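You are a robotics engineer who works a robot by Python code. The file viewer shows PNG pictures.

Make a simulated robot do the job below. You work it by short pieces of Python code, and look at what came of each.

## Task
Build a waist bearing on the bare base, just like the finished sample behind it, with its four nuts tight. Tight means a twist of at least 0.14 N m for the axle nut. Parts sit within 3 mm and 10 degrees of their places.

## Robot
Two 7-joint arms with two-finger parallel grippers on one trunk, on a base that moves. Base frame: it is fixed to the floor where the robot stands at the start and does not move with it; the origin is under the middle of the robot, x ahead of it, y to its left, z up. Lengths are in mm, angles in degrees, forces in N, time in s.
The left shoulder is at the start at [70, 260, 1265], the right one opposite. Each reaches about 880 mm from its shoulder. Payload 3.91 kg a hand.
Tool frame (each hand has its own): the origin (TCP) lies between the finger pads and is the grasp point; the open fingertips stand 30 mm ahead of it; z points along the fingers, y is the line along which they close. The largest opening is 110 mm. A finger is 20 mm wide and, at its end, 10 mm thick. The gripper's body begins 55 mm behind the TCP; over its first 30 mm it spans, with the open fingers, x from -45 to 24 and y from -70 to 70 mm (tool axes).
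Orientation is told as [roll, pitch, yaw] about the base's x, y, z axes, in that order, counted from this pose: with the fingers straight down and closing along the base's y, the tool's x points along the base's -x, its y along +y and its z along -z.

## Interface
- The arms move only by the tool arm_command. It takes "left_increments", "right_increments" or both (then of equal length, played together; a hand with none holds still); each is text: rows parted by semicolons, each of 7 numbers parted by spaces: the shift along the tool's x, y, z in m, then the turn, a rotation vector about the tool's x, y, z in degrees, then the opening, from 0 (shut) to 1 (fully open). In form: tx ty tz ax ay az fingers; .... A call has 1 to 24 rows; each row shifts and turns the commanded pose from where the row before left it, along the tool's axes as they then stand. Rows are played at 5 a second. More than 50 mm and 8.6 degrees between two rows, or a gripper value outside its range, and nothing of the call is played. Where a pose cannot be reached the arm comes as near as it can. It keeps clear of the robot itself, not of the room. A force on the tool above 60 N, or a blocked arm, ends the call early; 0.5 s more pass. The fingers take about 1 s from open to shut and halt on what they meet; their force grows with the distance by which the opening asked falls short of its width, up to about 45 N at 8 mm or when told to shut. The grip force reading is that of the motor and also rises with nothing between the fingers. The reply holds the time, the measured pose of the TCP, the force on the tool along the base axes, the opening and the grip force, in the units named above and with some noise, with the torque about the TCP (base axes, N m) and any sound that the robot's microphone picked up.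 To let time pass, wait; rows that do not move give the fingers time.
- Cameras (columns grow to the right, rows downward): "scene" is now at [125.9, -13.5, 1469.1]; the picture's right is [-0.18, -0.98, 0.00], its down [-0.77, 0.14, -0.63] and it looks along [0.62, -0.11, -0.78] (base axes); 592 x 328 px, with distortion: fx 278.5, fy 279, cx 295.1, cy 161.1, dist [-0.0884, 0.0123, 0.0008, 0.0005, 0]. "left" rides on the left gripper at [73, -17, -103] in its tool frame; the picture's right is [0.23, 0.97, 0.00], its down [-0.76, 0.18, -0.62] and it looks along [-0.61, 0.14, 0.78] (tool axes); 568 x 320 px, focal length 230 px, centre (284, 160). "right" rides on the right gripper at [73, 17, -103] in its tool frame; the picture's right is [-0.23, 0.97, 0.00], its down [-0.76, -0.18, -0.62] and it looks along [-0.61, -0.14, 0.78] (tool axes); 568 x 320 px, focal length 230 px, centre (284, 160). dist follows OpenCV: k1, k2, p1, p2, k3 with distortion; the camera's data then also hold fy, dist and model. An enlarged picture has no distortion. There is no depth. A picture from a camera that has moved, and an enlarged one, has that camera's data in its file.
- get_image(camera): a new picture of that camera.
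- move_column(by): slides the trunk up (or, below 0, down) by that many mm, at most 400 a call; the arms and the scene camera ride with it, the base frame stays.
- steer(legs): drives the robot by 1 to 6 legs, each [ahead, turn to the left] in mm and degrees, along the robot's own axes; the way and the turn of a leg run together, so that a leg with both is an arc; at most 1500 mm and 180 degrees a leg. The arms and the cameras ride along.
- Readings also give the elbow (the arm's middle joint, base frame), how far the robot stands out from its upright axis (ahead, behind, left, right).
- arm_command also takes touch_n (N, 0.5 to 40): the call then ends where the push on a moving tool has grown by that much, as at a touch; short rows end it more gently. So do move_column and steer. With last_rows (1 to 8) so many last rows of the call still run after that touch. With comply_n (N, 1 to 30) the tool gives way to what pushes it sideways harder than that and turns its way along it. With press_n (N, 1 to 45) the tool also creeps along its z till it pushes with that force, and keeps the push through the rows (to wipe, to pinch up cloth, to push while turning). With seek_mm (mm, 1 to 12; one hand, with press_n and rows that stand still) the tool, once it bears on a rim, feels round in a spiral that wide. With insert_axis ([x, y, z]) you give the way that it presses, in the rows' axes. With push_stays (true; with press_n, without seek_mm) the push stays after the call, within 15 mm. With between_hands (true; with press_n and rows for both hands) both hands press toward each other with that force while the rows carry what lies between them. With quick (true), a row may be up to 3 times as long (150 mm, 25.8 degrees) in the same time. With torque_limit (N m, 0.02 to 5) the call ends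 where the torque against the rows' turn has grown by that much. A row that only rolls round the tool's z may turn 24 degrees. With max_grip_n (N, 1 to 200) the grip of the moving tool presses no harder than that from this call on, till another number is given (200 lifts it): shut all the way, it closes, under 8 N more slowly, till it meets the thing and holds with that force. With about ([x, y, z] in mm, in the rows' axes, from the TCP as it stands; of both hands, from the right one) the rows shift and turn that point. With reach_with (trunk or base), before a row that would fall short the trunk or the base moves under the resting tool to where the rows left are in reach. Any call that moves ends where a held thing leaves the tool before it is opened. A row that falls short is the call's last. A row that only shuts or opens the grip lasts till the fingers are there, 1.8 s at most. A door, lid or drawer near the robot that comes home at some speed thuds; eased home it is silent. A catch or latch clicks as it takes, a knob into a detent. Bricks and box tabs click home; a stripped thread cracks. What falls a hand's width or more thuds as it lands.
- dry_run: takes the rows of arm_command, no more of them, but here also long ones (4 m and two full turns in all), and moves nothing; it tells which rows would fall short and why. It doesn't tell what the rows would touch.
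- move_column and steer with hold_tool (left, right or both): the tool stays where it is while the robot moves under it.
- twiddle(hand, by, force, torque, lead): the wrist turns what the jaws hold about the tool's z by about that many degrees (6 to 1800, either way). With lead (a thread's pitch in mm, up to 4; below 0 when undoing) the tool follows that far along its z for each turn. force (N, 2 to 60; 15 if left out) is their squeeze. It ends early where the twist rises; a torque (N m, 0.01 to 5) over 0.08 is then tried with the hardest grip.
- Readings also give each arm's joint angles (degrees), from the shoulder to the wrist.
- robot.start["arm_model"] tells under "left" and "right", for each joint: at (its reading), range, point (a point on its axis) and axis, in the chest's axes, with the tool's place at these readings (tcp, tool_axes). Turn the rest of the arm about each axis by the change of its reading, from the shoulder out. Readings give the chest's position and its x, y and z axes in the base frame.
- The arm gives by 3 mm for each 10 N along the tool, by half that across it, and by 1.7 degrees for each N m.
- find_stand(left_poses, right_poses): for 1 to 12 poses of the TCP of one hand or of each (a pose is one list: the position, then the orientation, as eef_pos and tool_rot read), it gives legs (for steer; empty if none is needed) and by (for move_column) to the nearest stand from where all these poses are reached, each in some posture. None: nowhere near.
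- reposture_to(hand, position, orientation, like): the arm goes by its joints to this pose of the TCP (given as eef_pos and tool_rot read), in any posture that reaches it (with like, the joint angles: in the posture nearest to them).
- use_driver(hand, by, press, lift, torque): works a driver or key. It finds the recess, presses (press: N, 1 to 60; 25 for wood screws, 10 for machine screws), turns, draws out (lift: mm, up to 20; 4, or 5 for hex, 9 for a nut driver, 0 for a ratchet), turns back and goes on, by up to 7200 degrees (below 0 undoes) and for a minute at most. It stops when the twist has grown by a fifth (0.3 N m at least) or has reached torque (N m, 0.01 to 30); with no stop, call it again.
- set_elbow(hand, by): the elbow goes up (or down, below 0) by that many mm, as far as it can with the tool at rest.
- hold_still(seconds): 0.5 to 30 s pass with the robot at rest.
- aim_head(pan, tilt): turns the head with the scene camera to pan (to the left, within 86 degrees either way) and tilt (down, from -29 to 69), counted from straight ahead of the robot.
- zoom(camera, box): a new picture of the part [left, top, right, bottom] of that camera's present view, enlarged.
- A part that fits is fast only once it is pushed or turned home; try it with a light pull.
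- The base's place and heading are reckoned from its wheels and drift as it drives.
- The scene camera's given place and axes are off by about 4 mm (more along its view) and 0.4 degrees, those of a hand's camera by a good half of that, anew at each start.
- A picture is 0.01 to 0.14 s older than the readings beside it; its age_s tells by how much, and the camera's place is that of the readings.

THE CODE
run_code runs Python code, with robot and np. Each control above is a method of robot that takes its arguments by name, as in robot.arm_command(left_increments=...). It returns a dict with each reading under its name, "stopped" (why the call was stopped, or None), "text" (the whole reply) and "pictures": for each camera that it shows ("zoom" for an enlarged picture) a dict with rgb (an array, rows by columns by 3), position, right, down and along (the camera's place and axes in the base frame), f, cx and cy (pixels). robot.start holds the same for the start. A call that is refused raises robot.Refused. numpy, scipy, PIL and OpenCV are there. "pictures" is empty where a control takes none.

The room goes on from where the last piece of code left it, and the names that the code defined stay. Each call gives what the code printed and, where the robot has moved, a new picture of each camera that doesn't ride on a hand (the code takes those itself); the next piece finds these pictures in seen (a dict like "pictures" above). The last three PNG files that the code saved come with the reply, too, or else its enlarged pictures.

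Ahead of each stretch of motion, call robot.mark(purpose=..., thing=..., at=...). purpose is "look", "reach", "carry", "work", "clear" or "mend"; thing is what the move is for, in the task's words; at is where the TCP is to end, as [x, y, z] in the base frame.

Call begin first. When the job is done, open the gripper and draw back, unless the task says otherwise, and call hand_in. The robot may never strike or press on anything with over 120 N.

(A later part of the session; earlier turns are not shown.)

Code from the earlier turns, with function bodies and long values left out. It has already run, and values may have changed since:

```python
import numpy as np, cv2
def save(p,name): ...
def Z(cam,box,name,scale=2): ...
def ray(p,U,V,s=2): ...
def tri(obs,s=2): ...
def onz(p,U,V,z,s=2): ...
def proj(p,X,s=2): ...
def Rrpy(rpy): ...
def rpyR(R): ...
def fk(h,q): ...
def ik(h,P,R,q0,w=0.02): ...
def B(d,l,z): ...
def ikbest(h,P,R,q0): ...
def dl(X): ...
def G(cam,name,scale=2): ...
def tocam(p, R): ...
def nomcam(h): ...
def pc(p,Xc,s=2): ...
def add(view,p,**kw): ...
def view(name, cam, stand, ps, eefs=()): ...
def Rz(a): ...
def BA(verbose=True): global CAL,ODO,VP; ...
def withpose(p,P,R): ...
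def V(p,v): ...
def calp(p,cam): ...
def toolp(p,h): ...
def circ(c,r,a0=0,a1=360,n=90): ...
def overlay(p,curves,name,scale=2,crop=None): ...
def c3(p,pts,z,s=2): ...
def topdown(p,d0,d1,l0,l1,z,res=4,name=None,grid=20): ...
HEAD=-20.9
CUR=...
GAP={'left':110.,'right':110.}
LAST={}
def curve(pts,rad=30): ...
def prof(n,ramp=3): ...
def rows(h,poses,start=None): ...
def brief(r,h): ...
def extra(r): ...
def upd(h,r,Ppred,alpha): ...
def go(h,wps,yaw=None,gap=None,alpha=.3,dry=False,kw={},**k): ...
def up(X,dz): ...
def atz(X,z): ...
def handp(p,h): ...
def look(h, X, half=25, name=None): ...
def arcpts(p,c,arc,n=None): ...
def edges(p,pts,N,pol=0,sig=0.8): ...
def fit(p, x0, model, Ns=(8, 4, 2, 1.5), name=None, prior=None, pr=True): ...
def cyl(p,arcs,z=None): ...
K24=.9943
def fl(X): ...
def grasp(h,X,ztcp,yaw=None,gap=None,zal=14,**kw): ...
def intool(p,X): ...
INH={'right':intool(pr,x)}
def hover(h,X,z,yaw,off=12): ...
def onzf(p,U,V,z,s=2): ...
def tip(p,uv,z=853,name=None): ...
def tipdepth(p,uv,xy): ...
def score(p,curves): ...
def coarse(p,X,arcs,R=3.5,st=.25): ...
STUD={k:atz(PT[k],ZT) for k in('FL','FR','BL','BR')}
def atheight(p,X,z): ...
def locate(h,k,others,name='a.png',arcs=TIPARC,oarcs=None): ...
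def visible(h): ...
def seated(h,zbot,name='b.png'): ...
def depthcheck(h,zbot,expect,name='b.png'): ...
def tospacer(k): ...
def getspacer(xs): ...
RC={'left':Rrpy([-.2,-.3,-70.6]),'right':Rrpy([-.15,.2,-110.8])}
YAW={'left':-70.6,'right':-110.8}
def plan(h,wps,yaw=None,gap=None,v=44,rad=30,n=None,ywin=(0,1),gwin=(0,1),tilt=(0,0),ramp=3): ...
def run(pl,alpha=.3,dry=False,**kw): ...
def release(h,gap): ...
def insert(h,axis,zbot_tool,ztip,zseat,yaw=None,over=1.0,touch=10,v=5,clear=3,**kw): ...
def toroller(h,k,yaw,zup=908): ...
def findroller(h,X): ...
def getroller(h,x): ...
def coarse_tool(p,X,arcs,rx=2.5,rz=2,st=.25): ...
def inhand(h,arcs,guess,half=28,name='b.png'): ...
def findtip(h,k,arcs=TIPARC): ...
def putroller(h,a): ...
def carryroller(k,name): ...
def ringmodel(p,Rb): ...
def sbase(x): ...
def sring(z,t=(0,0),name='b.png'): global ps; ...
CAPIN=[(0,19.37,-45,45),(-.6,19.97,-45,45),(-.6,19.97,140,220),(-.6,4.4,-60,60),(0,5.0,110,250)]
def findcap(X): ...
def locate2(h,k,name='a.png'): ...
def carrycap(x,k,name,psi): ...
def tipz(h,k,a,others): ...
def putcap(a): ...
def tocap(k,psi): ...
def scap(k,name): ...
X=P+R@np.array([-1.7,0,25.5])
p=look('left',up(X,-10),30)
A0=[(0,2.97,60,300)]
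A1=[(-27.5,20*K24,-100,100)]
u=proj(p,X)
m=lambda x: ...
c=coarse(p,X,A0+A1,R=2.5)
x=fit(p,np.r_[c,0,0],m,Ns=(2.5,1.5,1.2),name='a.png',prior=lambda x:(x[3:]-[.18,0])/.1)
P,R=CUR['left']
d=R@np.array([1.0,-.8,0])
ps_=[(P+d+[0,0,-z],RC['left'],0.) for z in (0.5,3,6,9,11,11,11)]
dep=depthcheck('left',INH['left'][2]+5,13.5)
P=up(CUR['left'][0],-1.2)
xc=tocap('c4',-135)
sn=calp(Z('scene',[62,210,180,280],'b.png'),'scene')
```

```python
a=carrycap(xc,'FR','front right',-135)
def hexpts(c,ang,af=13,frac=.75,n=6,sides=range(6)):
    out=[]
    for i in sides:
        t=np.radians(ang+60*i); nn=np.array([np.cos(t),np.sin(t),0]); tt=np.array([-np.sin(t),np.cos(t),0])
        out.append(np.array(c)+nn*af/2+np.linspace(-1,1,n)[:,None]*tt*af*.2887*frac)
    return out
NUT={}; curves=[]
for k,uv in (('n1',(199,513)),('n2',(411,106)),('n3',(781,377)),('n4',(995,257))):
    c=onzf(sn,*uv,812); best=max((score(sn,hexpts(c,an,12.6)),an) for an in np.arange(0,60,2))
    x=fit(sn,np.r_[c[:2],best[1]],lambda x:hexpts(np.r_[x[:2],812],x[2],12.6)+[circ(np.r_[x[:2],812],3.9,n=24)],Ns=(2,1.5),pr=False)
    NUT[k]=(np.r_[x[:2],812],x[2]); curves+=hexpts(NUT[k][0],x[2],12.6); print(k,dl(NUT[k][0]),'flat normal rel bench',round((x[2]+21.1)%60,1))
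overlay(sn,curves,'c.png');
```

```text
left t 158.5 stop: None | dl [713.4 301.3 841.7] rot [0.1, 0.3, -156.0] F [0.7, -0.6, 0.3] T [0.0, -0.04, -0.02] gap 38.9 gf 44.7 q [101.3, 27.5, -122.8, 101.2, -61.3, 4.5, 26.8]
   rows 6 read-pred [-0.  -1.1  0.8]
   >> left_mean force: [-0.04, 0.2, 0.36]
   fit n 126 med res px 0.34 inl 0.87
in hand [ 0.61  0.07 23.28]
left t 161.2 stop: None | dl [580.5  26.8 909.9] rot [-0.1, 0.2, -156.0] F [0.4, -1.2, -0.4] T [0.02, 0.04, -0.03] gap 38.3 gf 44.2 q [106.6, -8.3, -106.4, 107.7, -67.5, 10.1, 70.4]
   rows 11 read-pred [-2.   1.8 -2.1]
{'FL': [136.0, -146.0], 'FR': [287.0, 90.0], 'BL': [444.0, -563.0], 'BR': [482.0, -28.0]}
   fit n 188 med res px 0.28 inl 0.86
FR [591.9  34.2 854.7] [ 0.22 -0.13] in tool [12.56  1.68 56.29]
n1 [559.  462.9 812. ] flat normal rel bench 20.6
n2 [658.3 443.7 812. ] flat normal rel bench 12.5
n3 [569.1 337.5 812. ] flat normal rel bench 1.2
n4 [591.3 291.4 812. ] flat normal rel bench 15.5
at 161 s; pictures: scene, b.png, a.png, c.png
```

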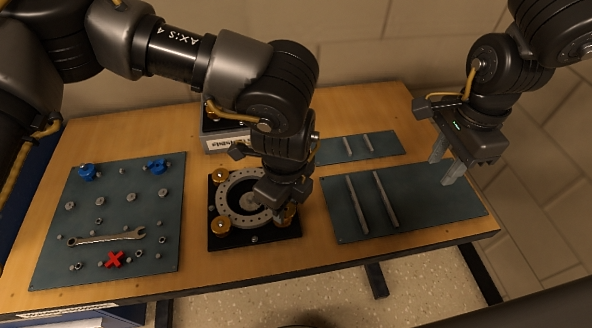

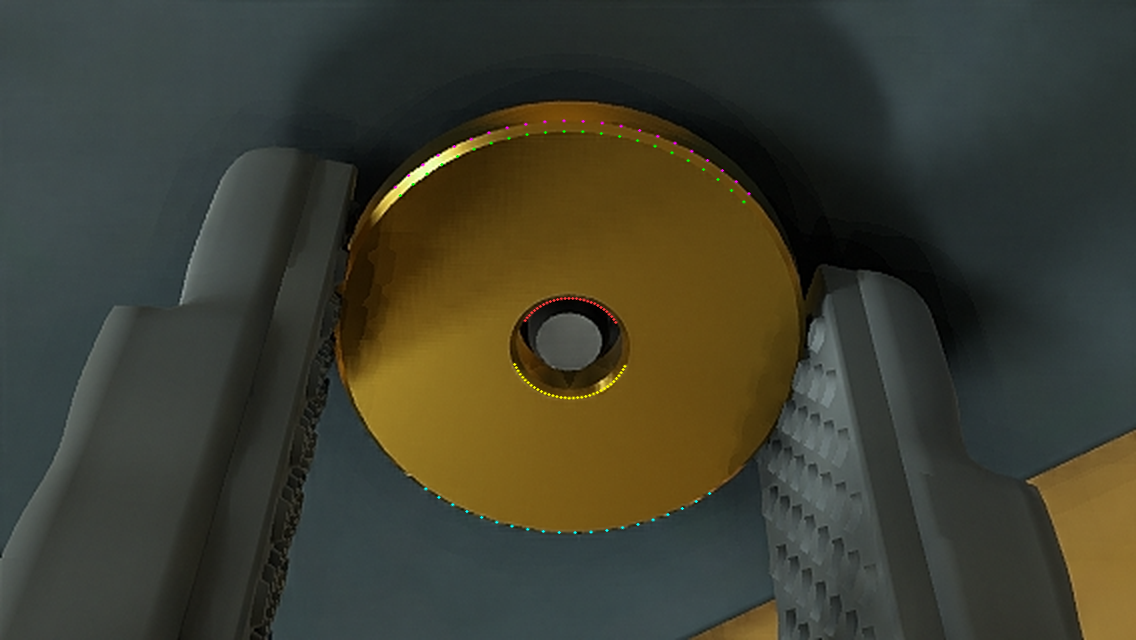

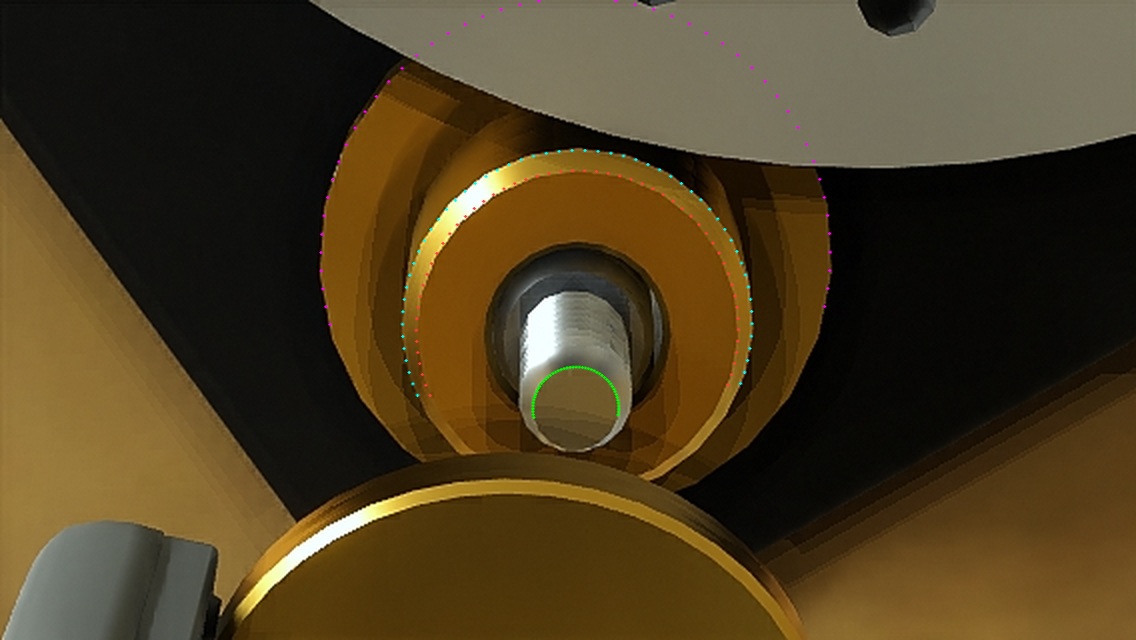

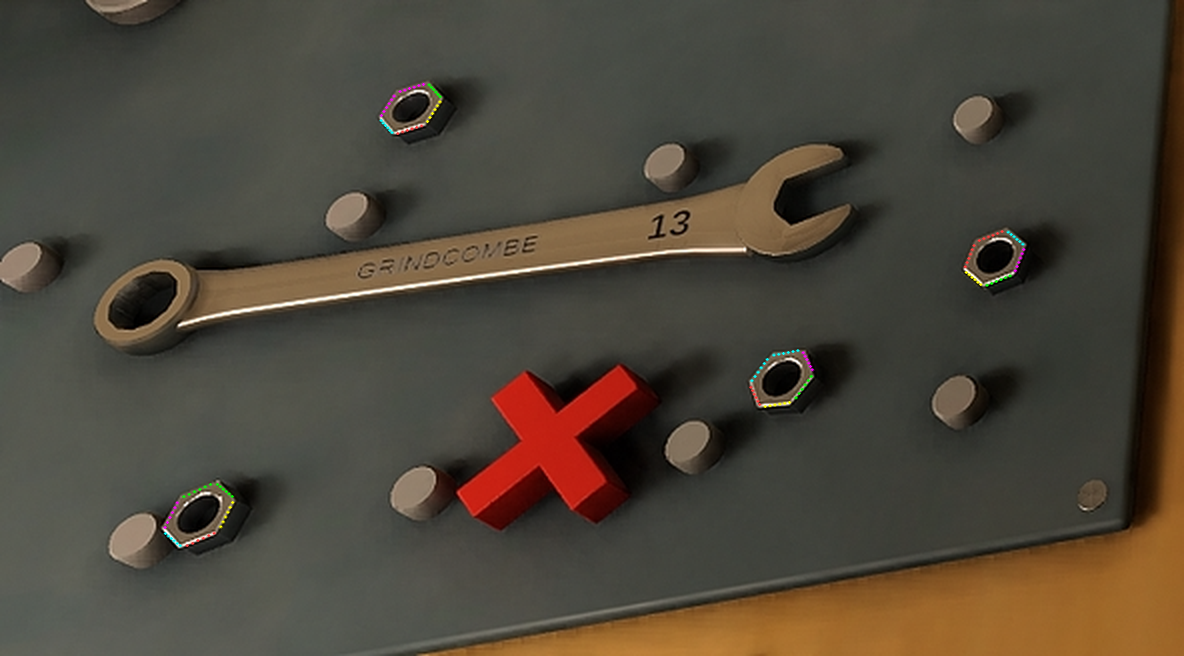

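```python
inhand('left',CAPIN,(.6,0,23),name='c.png')
def tonut(k,psi,dx=0):
    X,ang=NUT[k]; yaw=HEAD+psi; yaw+=((ang-90)-yaw+30)%60-30; X=X+Rrpy([0,0,yaw])[:,0]*dx
    robot.mark(purpose='reach',thing='axle nut',at=fl(atz(X,837)))
    go('left',[atz(CUR['left'][0],903),atz(X,903),atz(X,858)],yaw,23,alpha=.5,rad=20,ywin=(.15,1),gwin=(.2,.9))
    return look('left',up(NUT[k][0],-3),14,'a.png')
if putcap(a+CUR['left'][1][:,0]*.45): pn=tonut('n4',-74.5)
```

```text
fit n 129 med res px 0.31 inl 0.83
in hand [ 0.73  0.03 23.73]
left t 163.8 stop: stopped in row 10 (left hand): the force on the tool changed by as much as was asked; the commanded pose now lies on the row's line, as far along as the tool got | dl [591.9  35.3 881.8] rot [-0.1, 0.2, -156.0] F [1.3, -0.1, 0.2] T [-0.03, -0.02, -0.01] gap 38.3 gf 43.9 q [103.5, -7.5, -109.3, 105.8, -66.5, 7.3, 67.3]
   rows 14 read-pred [ 0.7  1.2 12.5]
   >> stopped in row 10 (left hand): the force on the tool changed by as much as was asked; the commanded pose now lies on the row's line, as far along as the tool got
tip in tool [ 0.63 -0.49 20.57] part bottom below tip 8.16 expected 13.5
at 164 s; pictures: scene, c.png, b.png
```

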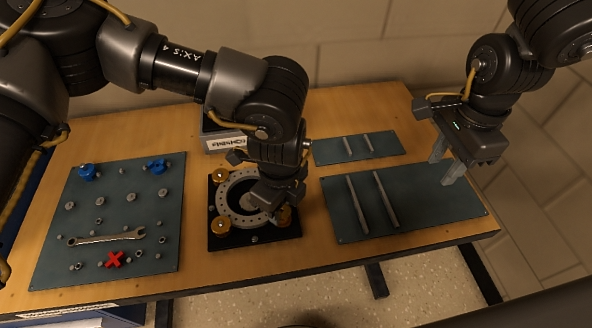

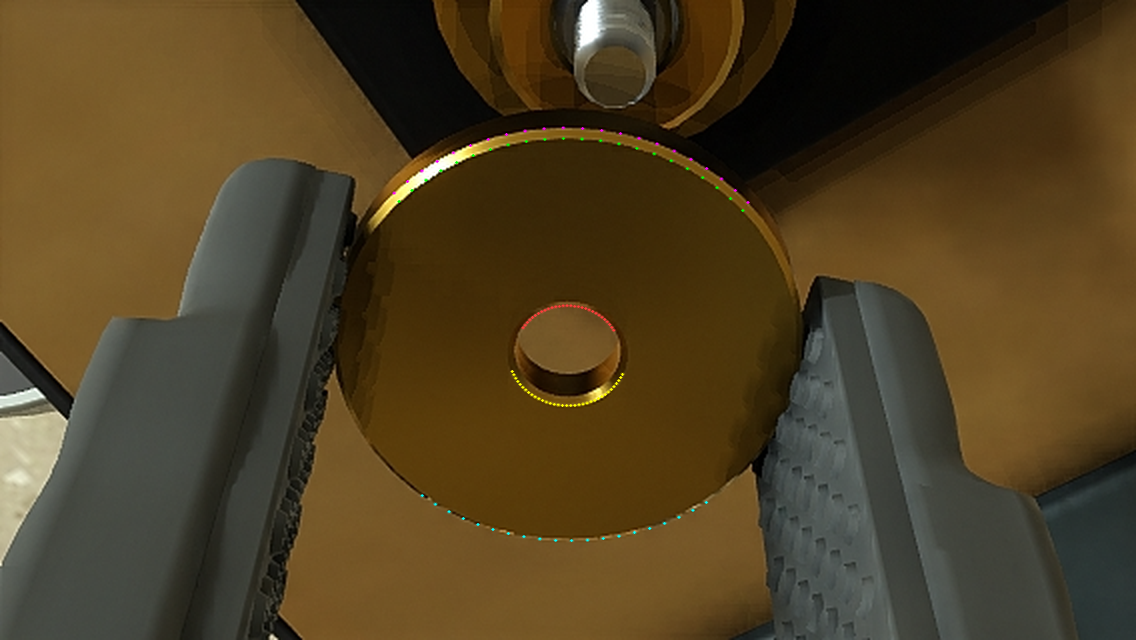

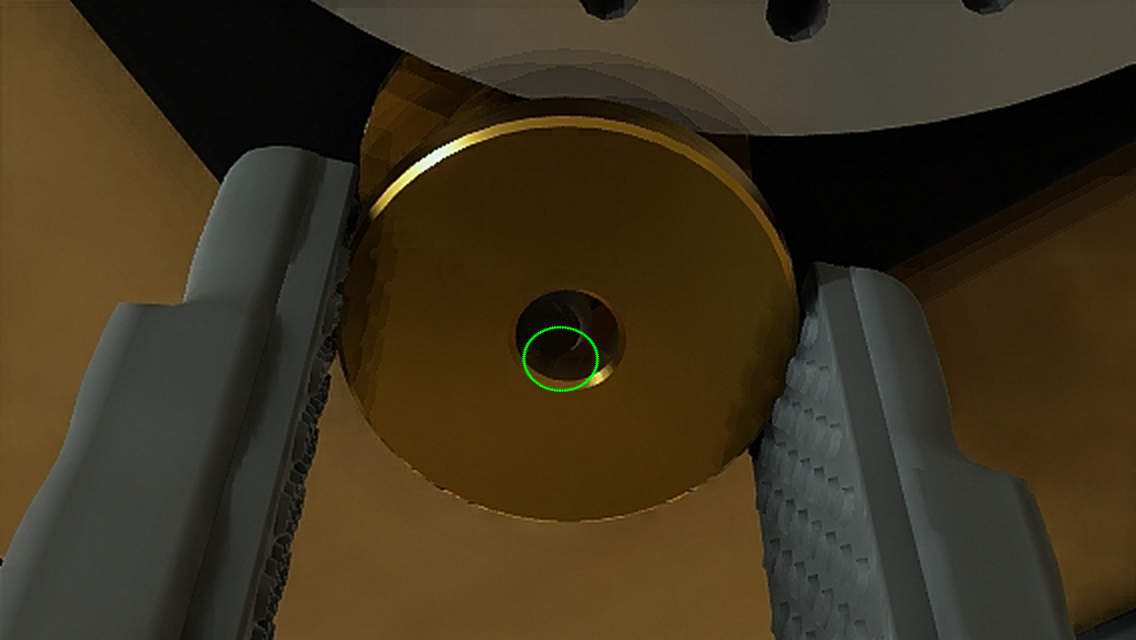

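```python
def bright(p,g=.55):
    q={k:v for k,v in p.items() if k not in('sm','gx','gy')}; q['rgb']=(255*(p['rgb']/255.)**g).astype('uint8'); return q
inhand('left',CAPIN,INH['left'],name='c.png')
P,R=CUR['left']; X=P+R@np.array([.7,0,27.5]); p=bright(look('left',X,12)); overlay(p,[circ(X,2.97,n=24)],'a.png')
print(R.T@np.array(LAST['r']['left_force']),proj(p,X))
```

```text
fit n 129 med res px 0.2 inl 0.88
in hand [ 0.56  0.06 24.16]
[ 1.14762657  0.61976916 -0.19707723] [567.65543425 319.55212616]
at 164 s; pictures: c.png, a.png
```

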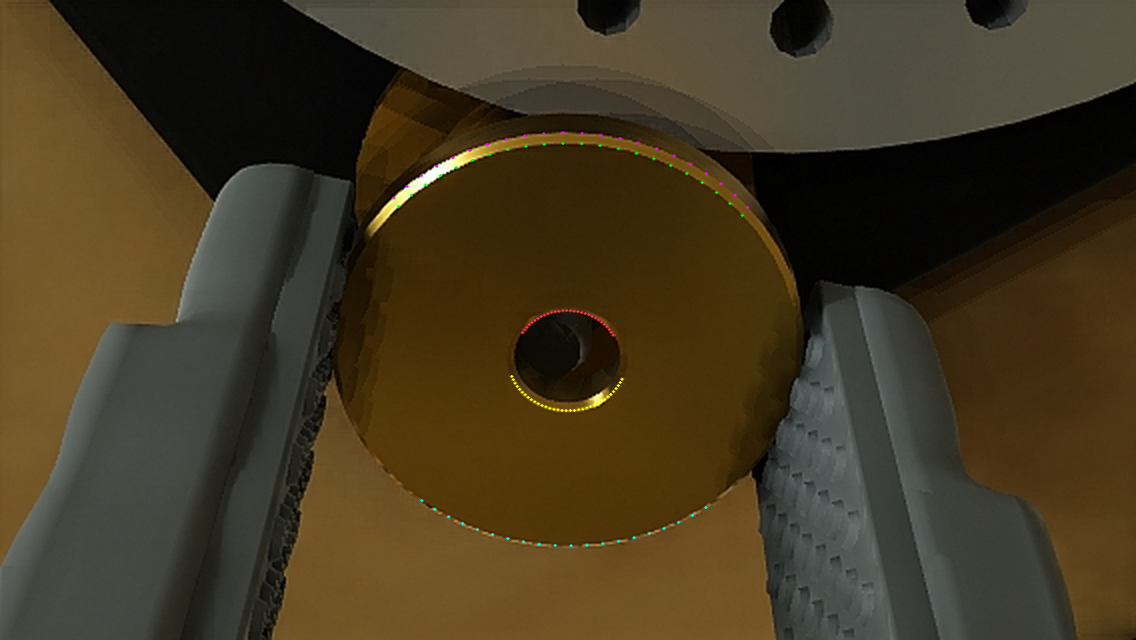

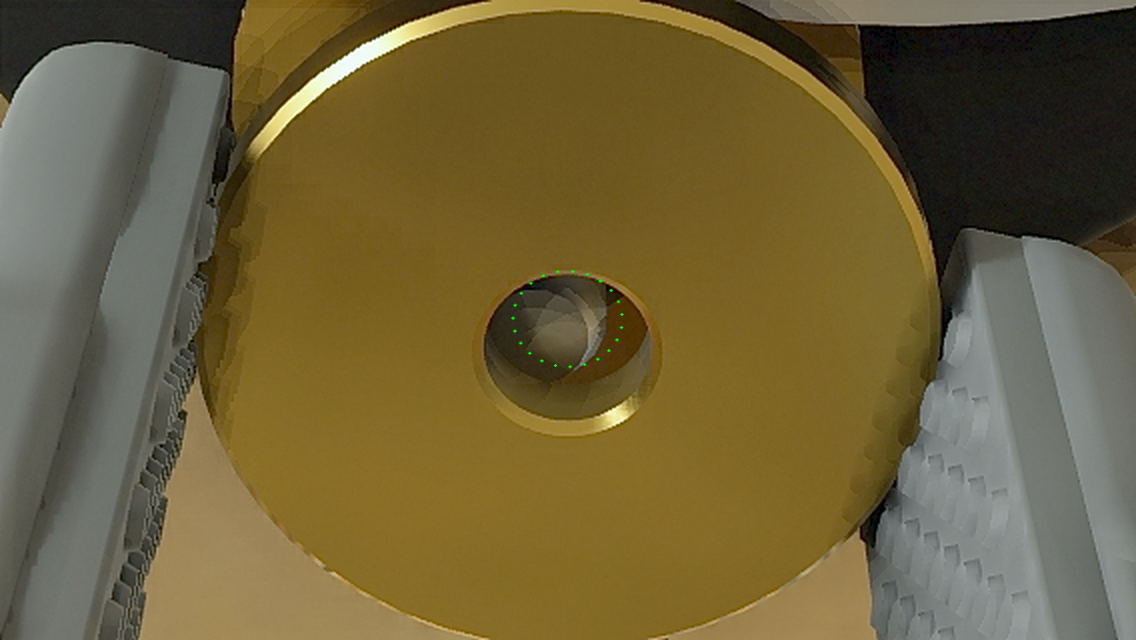

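```python
def ontool(p,uv,zt):
    P,R=p['tool']; o,d=ray(p,*uv); o=R.T@(o-P); d=R.T@d; return o+d*(zt-o[2])/d[2]
t=ontool(p,(536,337),28.8); print(t)
d=R@np.array([t[0]-INH['left'][0],t[1]-INH['left'][1],0]); d[2]=0
robot.mark(purpose='carry',thing='cap onto the front right axle',at=fl(P+d+[0,0,-13.5]))
ps_=[(P+d+[0,0,-z],RC['left'],0.) for z in (0,0,2,4.5,7.5,10.5,13.3,13.3,13.3)]
r=run({'left':(ps_,YAW['left'])},alpha=.2,touch_n=9)
dep=depthcheck('left',INH['left'][2]+5,13.5)
```

```text
[-1.50469828 -1.31477688 28.8       ]
left t 165.7 stop: None | dl [589.6  33.6 869.2] rot [0.0, 0.2, -156.0] F [0.5, 0.5, 2.5] T [-0.02, -0.05, 0.02] gap 38.3 gf 43.3 q [101.9, -7.9, -110.1, 105.7, -66.2, 5.6, 67.5]
   rows 9 read-pred [-0.3 -1.2  0.7]
   >> left_mean force: [-0.32, -0.35, 1.87]
tip in tool [ 0.7   0.72 16.53] part bottom below tip 12.63 expected 13.5
at 166 s; pictures: scene, b.png
```

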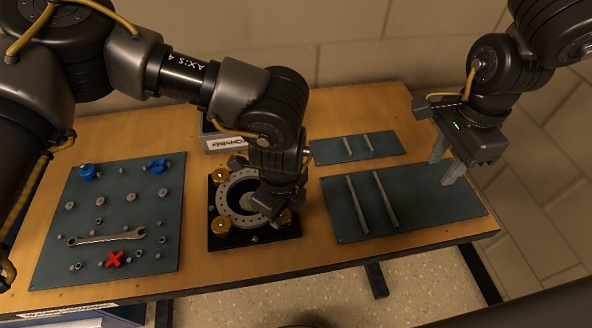

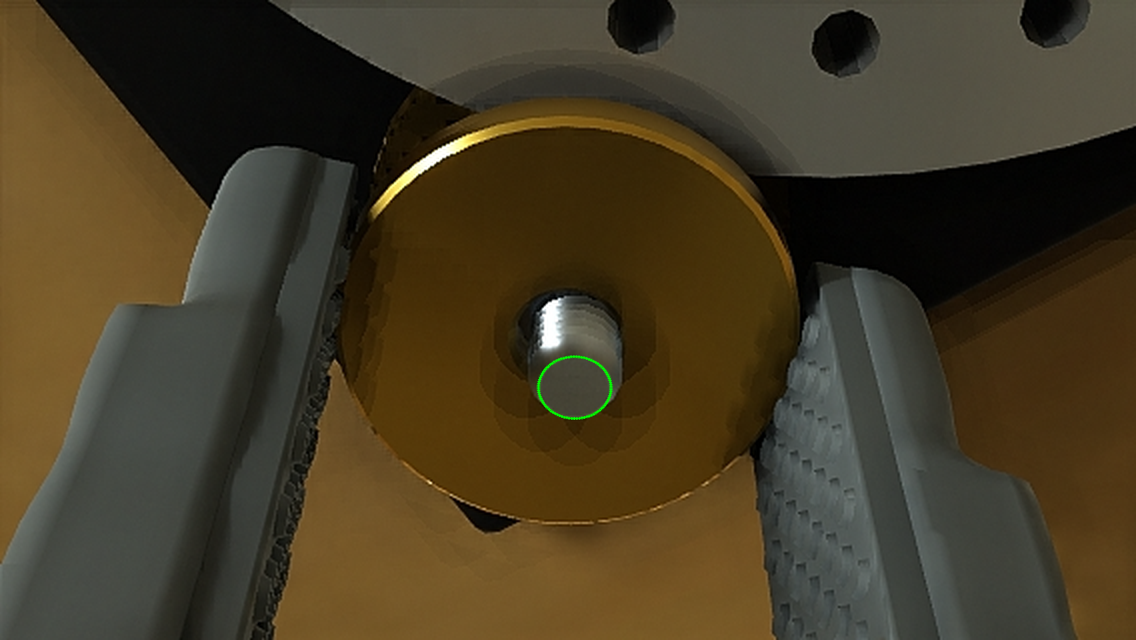

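```python
robot.mark(purpose='clear',thing='cap',at=fl(atz(CUR['left'][0],903))); release('left',52)
pn=tonut('n4',-74.5)
```

```text
left t 166.3 stop: None | dl [590.3  33.9 868.2] rot [0.0, 0.2, -156.0] F [0.1, -0.5, -0.2] T [0.0, 0.01, 0.0] gap 52.5 gf 0.0 q [101.8, -7.9, -110.2, 105.6, -66.1, 5.5, 67.4]
   rows 1 read-pred [ 0.5 -1.  -0.4]
   >> left_mean force: [-0.23, 0.13, 1.72]
left t 168.8 stop: None | dl [591.5 293.7 860.4] rot [-0.1, 0.3, -95.5] F [0.0, 1.2, -0.6] T [-0.06, 0.01, -0.01] gap 22.5 gf 0.1 q [100.3, 32.7, -115.1, 129.4, -69.6, -5.2, 109.1]
   rows 10 read-pred [1.  2.1 2.4]
at 169 s; pictures: scene, a.png
```

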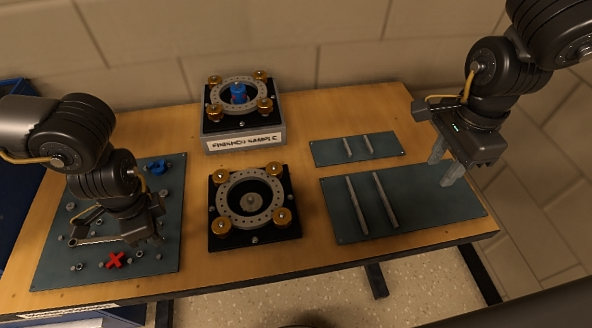

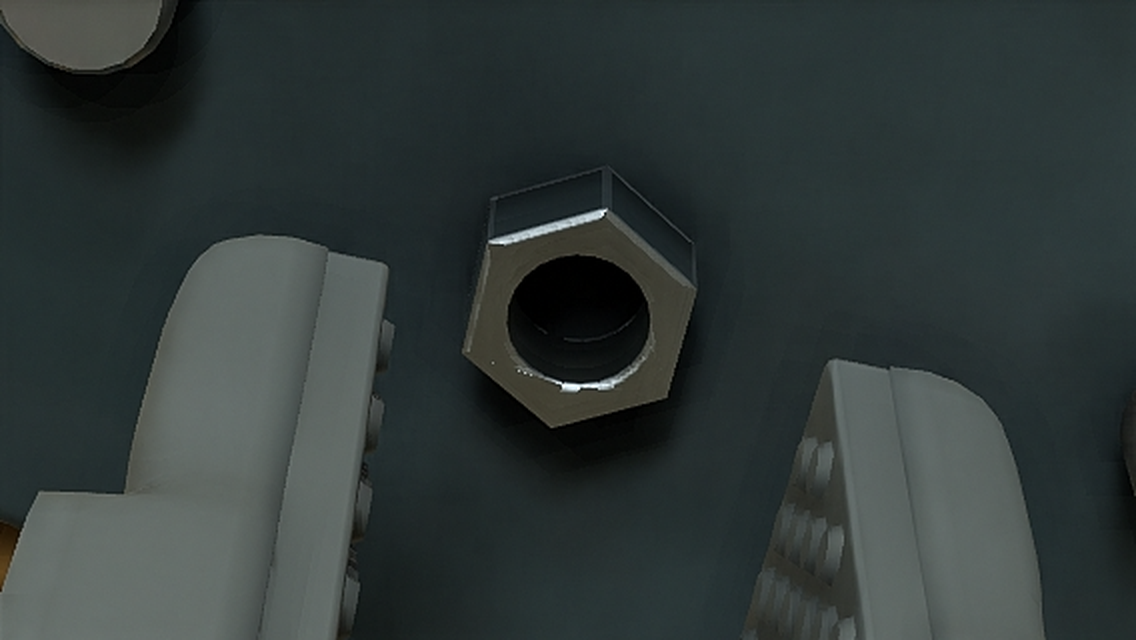

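```python
pn=bright(pn)
def nearsides(p,c,ang,lim=65):
    d=p['position']-c; b=np.degrees(np.arctan2(d[1],d[0])); return [i for i in range(6) if abs((ang+60*i-b+180)%360-180)<lim]
c=onzf(pn,580,320,812); ang=NUT['n4'][1]; ns=nearsides(pn,c,ang)
m=lambda x:hexpts(up(x[:3],-.4),x[3],13,n=14)+hexpts(up(x[:3],-x[4]),x[3],13,n=14,sides=ns)+[arcpts(pn,x[:3],(-.3,x[5],-80,80))]
x=fit(pn,np.r_[c,ang,6.3,4.3],m,Ns=(4,2.5,1.5),name='a.png'); print(dl(x[:3]),x[3:],np.round(intool(pn,x),2))
```

```text
fit n 152 med res px 0.12 inl 1.0
[591.5 292.5 811.2] [53.90284894  5.99156748  4.32224892] [-0.4   0.17 48.04]
at 169 s; pictures: a.png
```

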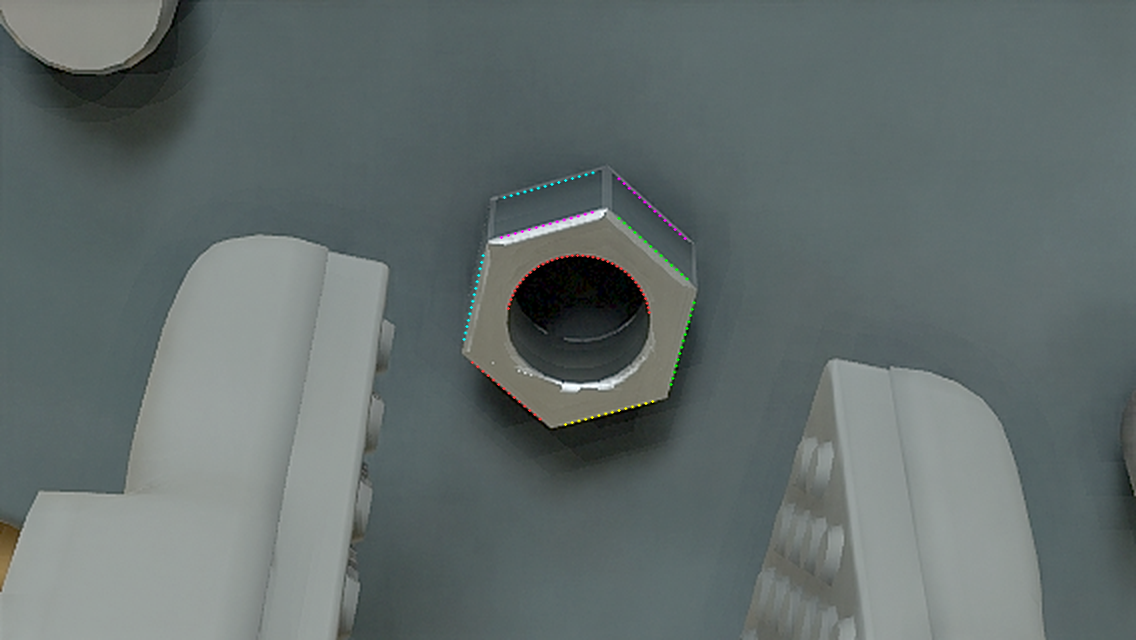

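```python
def nutmodel(p,c,ang,skip=False):
    ns=nearsides(p,c,ang); ss=range(6)
    if skip:
        y=p['tool'][1][:,1]; b=np.degrees(np.arctan2(y[1],y[0])); ss=[i for i in range(6) if abs((ang+60*i-b+90)%180-90)>25]; ns=[i for i in ns if i in ss]
    return lambda x:hexpts(up(x[:3],-.4),x[3],13,n=14,sides=ss)+hexpts(up(x[:3],-6),x[3],13,n=14,sides=ns)+[arcpts(p,x[:3],(-.3,4.32,-80,80))]
def findnut(X,ang,skip=False,name='a.png',R=3):
    p=bright(look('left',up(X,-3),14)); m=nutmodel(p,X,ang,skip); best=(-1,None)
    for dz in (-1.5,0,1.5):
        X1=atheight(p,X,X[2]+dz); cs=m(np.r_[X1,ang])
        for dx in np.arange(-R,R+.01,.25):
            for dy in np.arange(-R,R+.01,.25):
                sc=score(p,[c+[dx,dy,0] for c in cs])
                if sc>best[0]: best=(sc,X1+[dx,dy,0])
    x=fit(p,np.r_[best[1],ang],m,Ns=(3,2,1.5),name=name); t=intool(p,x); print('nut',dl(x[:3]),'ang',round(x[3],1),'in tool',np.round(t,2)); return x,t
def gripnut(x,dx=0):
    yaw=YAW['left']+((x[3]-90)-rpyR(CUR['left'][1])[2]+30)%60-30
    T=up(x[:3],25.3)+CUR['left'][1][:,0]*dx
    go('left',[up(T,10),T],yaw,v=9,rad=5,ramp=2,alpha=.2,ywin=(0,.6))
    x,t=findnut(x[:3],x[3],R=2)
    e=np.array([t[0]+dx,t[1],t[2]-25.3]); ps=[]
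    P=CUR['left'][0]
    if abs(e[0])>.5 or abs(e[2])>.7 or abs(e[1])>1.2: P=P+CUR['left'][1]@e; ps=[(P,RC['left'],GAP['left'])]*2; print('corr',np.round(e,2))
    run({'left':(ps+[(P,RC['left'],0.)],YAW['left'])},alpha=.1)
    x,t=findnut(CUR['left'][0]+CUR['left'][1]@np.array([-dx,0,25.3]),rpyR(CUR['left'][1])[2]+90,True,'b.png',R=1.5); INH['left']=t
gripnut(x)
```

```text
left t 170.1 stop: None | dl [592.  290.3 837.8] rot [-0.1, 0.3, -96.1] F [-0.8, 0.7, -0.5] T [-0.04, 0.0, 0.0] gap 22.5 gf 0.0 q [97.8, 31.7, -117.1, 127.6, -67.9, -8.2, 107.4]
   rows 4 read-pred [-0.4 -2.2  1.3]
   fit n 152 med res px 0.16 inl 0.99
nut [592.3 293.3 811.1] ang 53.9 in tool [ 0.98  1.05 25.64]
corr [0.98 1.05 0.34]
left t 171.0 stop: None | dl [591.4 290.5 836.9] rot [0.0, 0.4, -96.1] F [0.4, 0.6, -0.8] T [0.0, 0.03, -0.02] gap 11.9 gf 44.9 q [97.8, 31.9, -117.1, 127.8, -67.9, -8.3, 107.3]
   rows 3 read-pred [-1.9 -2.2  0.5]
   >> left_mean force: [-0.23, 0.15, -0.22]
   fit n 124 med res px 0.13 inl 0.97
nut [591.9 294.  811.7] ang -6.0 in tool [ 0.97 -0.11 24.73]
at 171 s; pictures: scene, a.png, b.png
```

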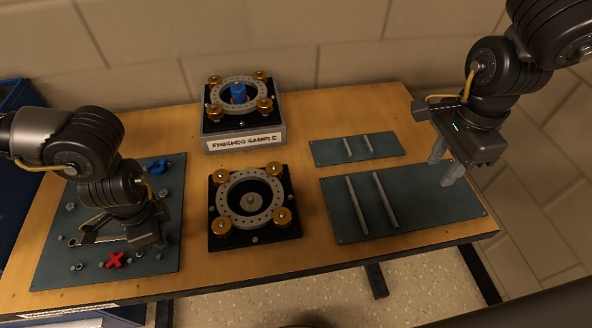

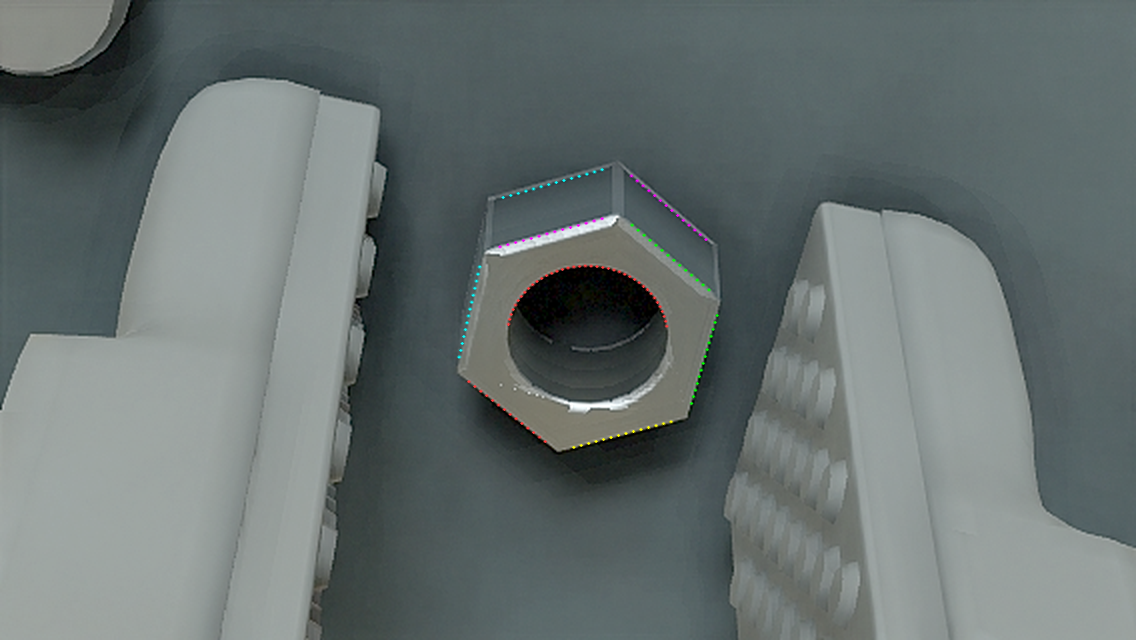

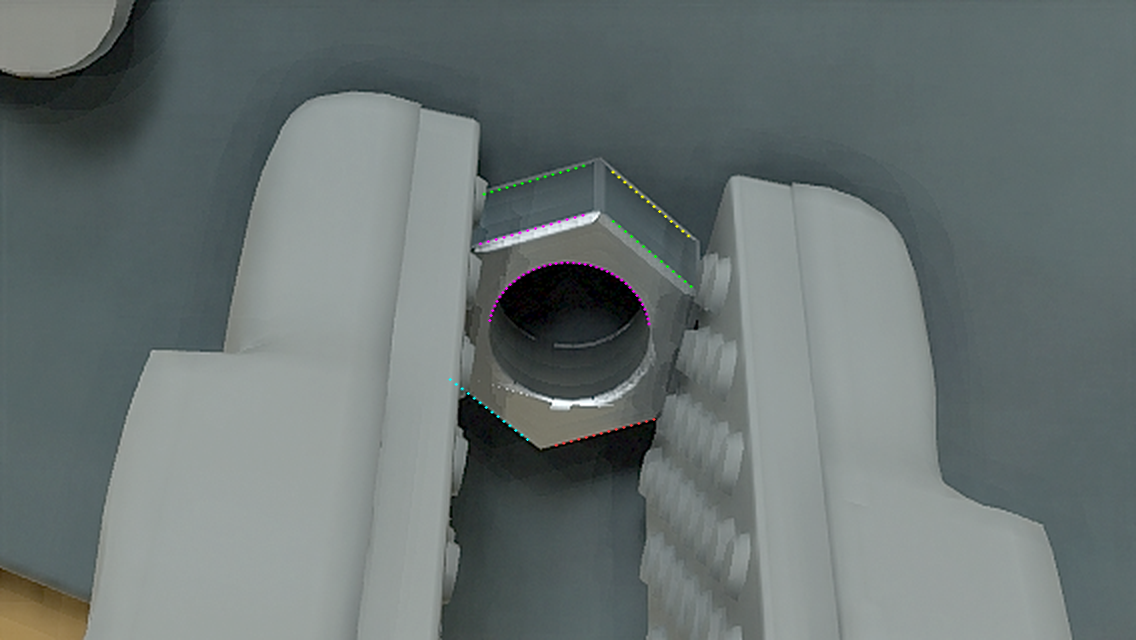

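```python
CAPON=[(-8.5,19.37,-110,110),(-9.1,19.97,-60,60)]
def locate3(k,name='a.png',A0=[(0,2.97,-120,120)]):
    p=bright(look('left',up(STUD[k],-8),24),.7); best=(-1,None)
    for dz in (-1.5,0,1.5):
        c=coarse(p,up(STUD[k],dz),CAPON,R=3.6,st=.3); sc=score(p,cyl(p,CAPON)(c))
        if sc>best[0]: best=(sc,c)
    c=fit(p,best[1],cyl(p,CAPON),Ns=(2,1.5,1.2)); t=coarse(p,c,A0,R=1.2,st=.1); t=np.r_[fit(p,t[:2],cyl(p,A0,c[2]),Ns=(1.5,1.2)),c[2]]
    overlay(p,cyl(p,CAPON)(c)+cyl(p,A0)(t),name); print(k,'tip',dl(t),'in tool',np.round(intool(p,t),2),'cap off',np.round(c-t,2)); return t,c-t
def carrynut(k,name,psi=None):
    yaw=YAW['left'] if psi is None else HEAD+psi
    robot.mark(purpose='carry',thing='axle nut onto the '+name+' axle',at=fl(atz(STUD[k],883)))
    go('left',[atz(CUR['left'][0],905),hover('left',STUD[k],905,yaw,5+INH['left'][0])],yaw,alpha=.5,rad=45,ywin=(.15,1)); print(visible('left'))
    return locate3(k)
a,capoff=carrynut('BR','back right')
```

```text
left t 173.7 stop: None | dl [717.8  26.  903.2] rot [0.0, 0.2, -96.1] F [0.1, 0.5, 0.3] T [-0.03, 0.01, 0.04] gap 11.9 gf 45.1 q [102.8, -9.5, -111.4, 75.3, -70.5, 18.2, 100.2]
   rows 11 read-pred [-1.2 -2.6 -1.8]
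{'FL': [80.0, -526.0], 'FR': [85.0, 2.0], 'BL': [425.0, -153.0], 'BR': [284.0, 101.0]}
   fit n 85 med res px 0.09 inl 0.99
   fit n 60 med res px 0.11 inl 0.97
BR tip [716.9  35.4 855. ] in tool [ 7.75  1.08 49.17] cap off [ 0.69 -0.81  0.  ]
at 174 s; pictures: scene, a.png
```

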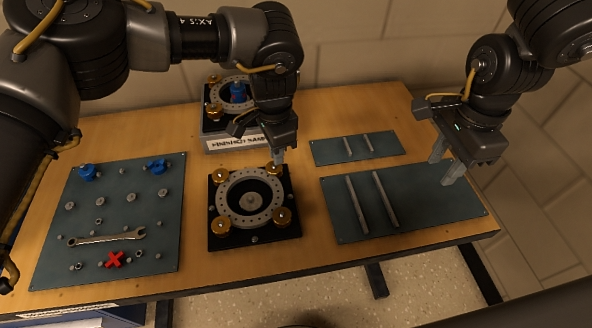

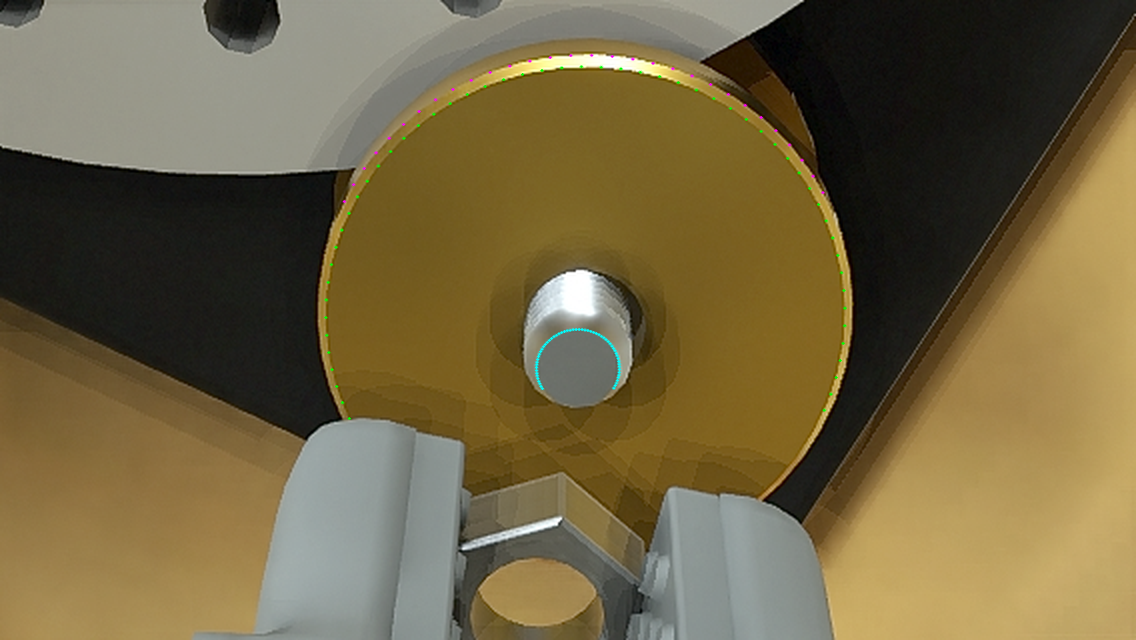

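```python
def overtip(a,h=2.5):
    R=CUR['left'][1]; off=R@np.array([INH['left'][0],INH['left'][1],INH['left'][2]+6.5]); T=up(a,h)-off
    go('left',[up(T,5),T],v=9,rad=4,ramp=2,alpha=0,tilt=None)
    return viewtip(a)
def viewtip(a,name='a.png'):
    p=bright(look('left',up(a,-8),24),.7); arcs=[(-8.5,19.37,-75,75),(-9.1,19.97,-60,60)]; best=(-1,None)
    for dz in (-1.5,0,1.5):
        c=coarse(p,up(a+capoff,dz),arcs,R=3,st=.3); sc=score(p,cyl(p,arcs)(c))
        if sc>best[0]: best=(sc,c)
    c=fit(p,best[1],cyl(p,arcs),Ns=(2,1.5,1.2)); t=c-capoff; overlay(p,cyl(p,arcs)(c),'b.png')
    p2=bright(look('left',t,10),.6); overlay(p2,[circ(t,2.97,n=24)],name); print('tip by cap, in tool',np.round(intool(p,t),2),'nut',np.round(INH['left'],2)); return t,p2
t,p2=overtip(a)
```

```text
left t 174.6 stop: None | dl [717.3  35.1 888.1] rot [0.1, 0.3, -96.0] F [0.2, -0.4, 0.1] T [-0.01, -0.02, -0.01] gap 11.9 gf 44.7 q [101.3, -8.4, -112.0, 76.4, -69.8, 16.4, 100.2]
   rows 2 read-pred [ 0.3  0.6 -0.6]
   fit n 65 med res px 0.11 inl 1.0
tip by cap, in tool [ 0.21 -1.35 34.74] nut [ 0.97 -0.11 24.73]
at 175 s; pictures: scene, b.png, a.png
```

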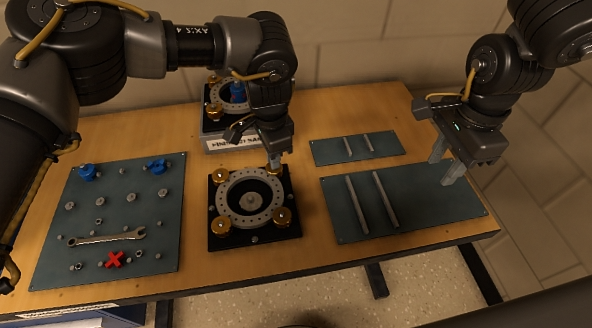

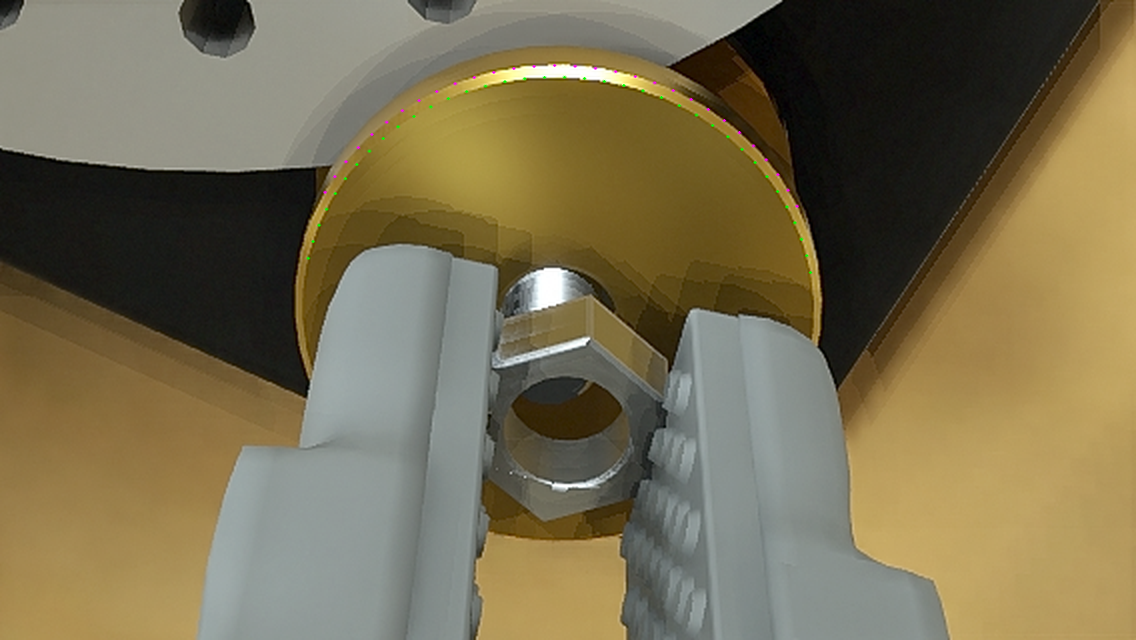

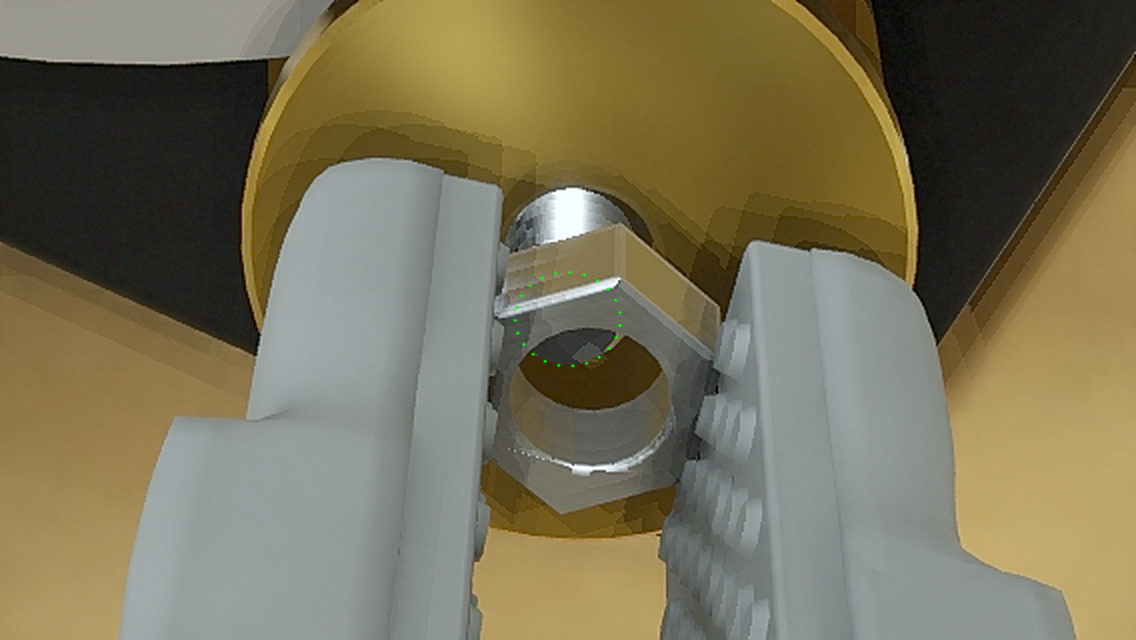

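```python
def setnut(t,depth=2.2,touch=4):
    P,R=CUR['left']; tt=R.T@(t-P); d=R@np.array([tt[0]-INH['left'][0],tt[1]-INH['left'][1],0]); d[2]=0; gap=tt[2]-INH['left'][2]-6.5
    zs=list(np.linspace(0,gap+depth,int(np.ceil((gap+depth)/1.2))+1)); 
    r=run({'left':([(P+d+[0,0,-z],RC['left'],0.) for z in zs+[zs[-1]]*2],YAW['left'])},alpha=0,touch_n=touch)
    print('F tool',np.round(R.T@np.array(r['left_force']),1)); P,R=CUR['left']
    return viewtip(P+R@np.array([INH['left'][0],INH['left'][1],INH['left'][2]+5]))
t,p2=setnut(t)
```

```text
left t 176.6 stop: stopped in row 8 (left hand): the force on the tool changed by as much as was asked; the commanded pose now lies on the row's line, as far along as the tool got | dl [715.9  33.3 884.2] rot [0.1, 0.5, -96.1] F [0.3, 0.8, 0.6] T [0.06, -0.02, -0.01] gap 11.9 gf 45.0 q [100.8, -8.7, -112.1, 76.1, -69.7, 16.0, 100.2]
   rows 8 read-pred [-0.3  0.1  1.2]
   >> left_mean force: [-0.17, 1.36, 2.63]
   >> stopped in row 8 (left hand): the force on the tool changed by as much as was asked; the commanded pose now lies on the row's line, as far along as the tool got
F tool [ 0.8  0.2 -0.6]
   fit n 66 med res px 0.1 inl 1.0
tip by cap, in tool [ 0.6  -0.04 30.46] nut [ 0.97 -0.11 24.73]
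at 177 s; pictures: scene, b.png, a.png
```

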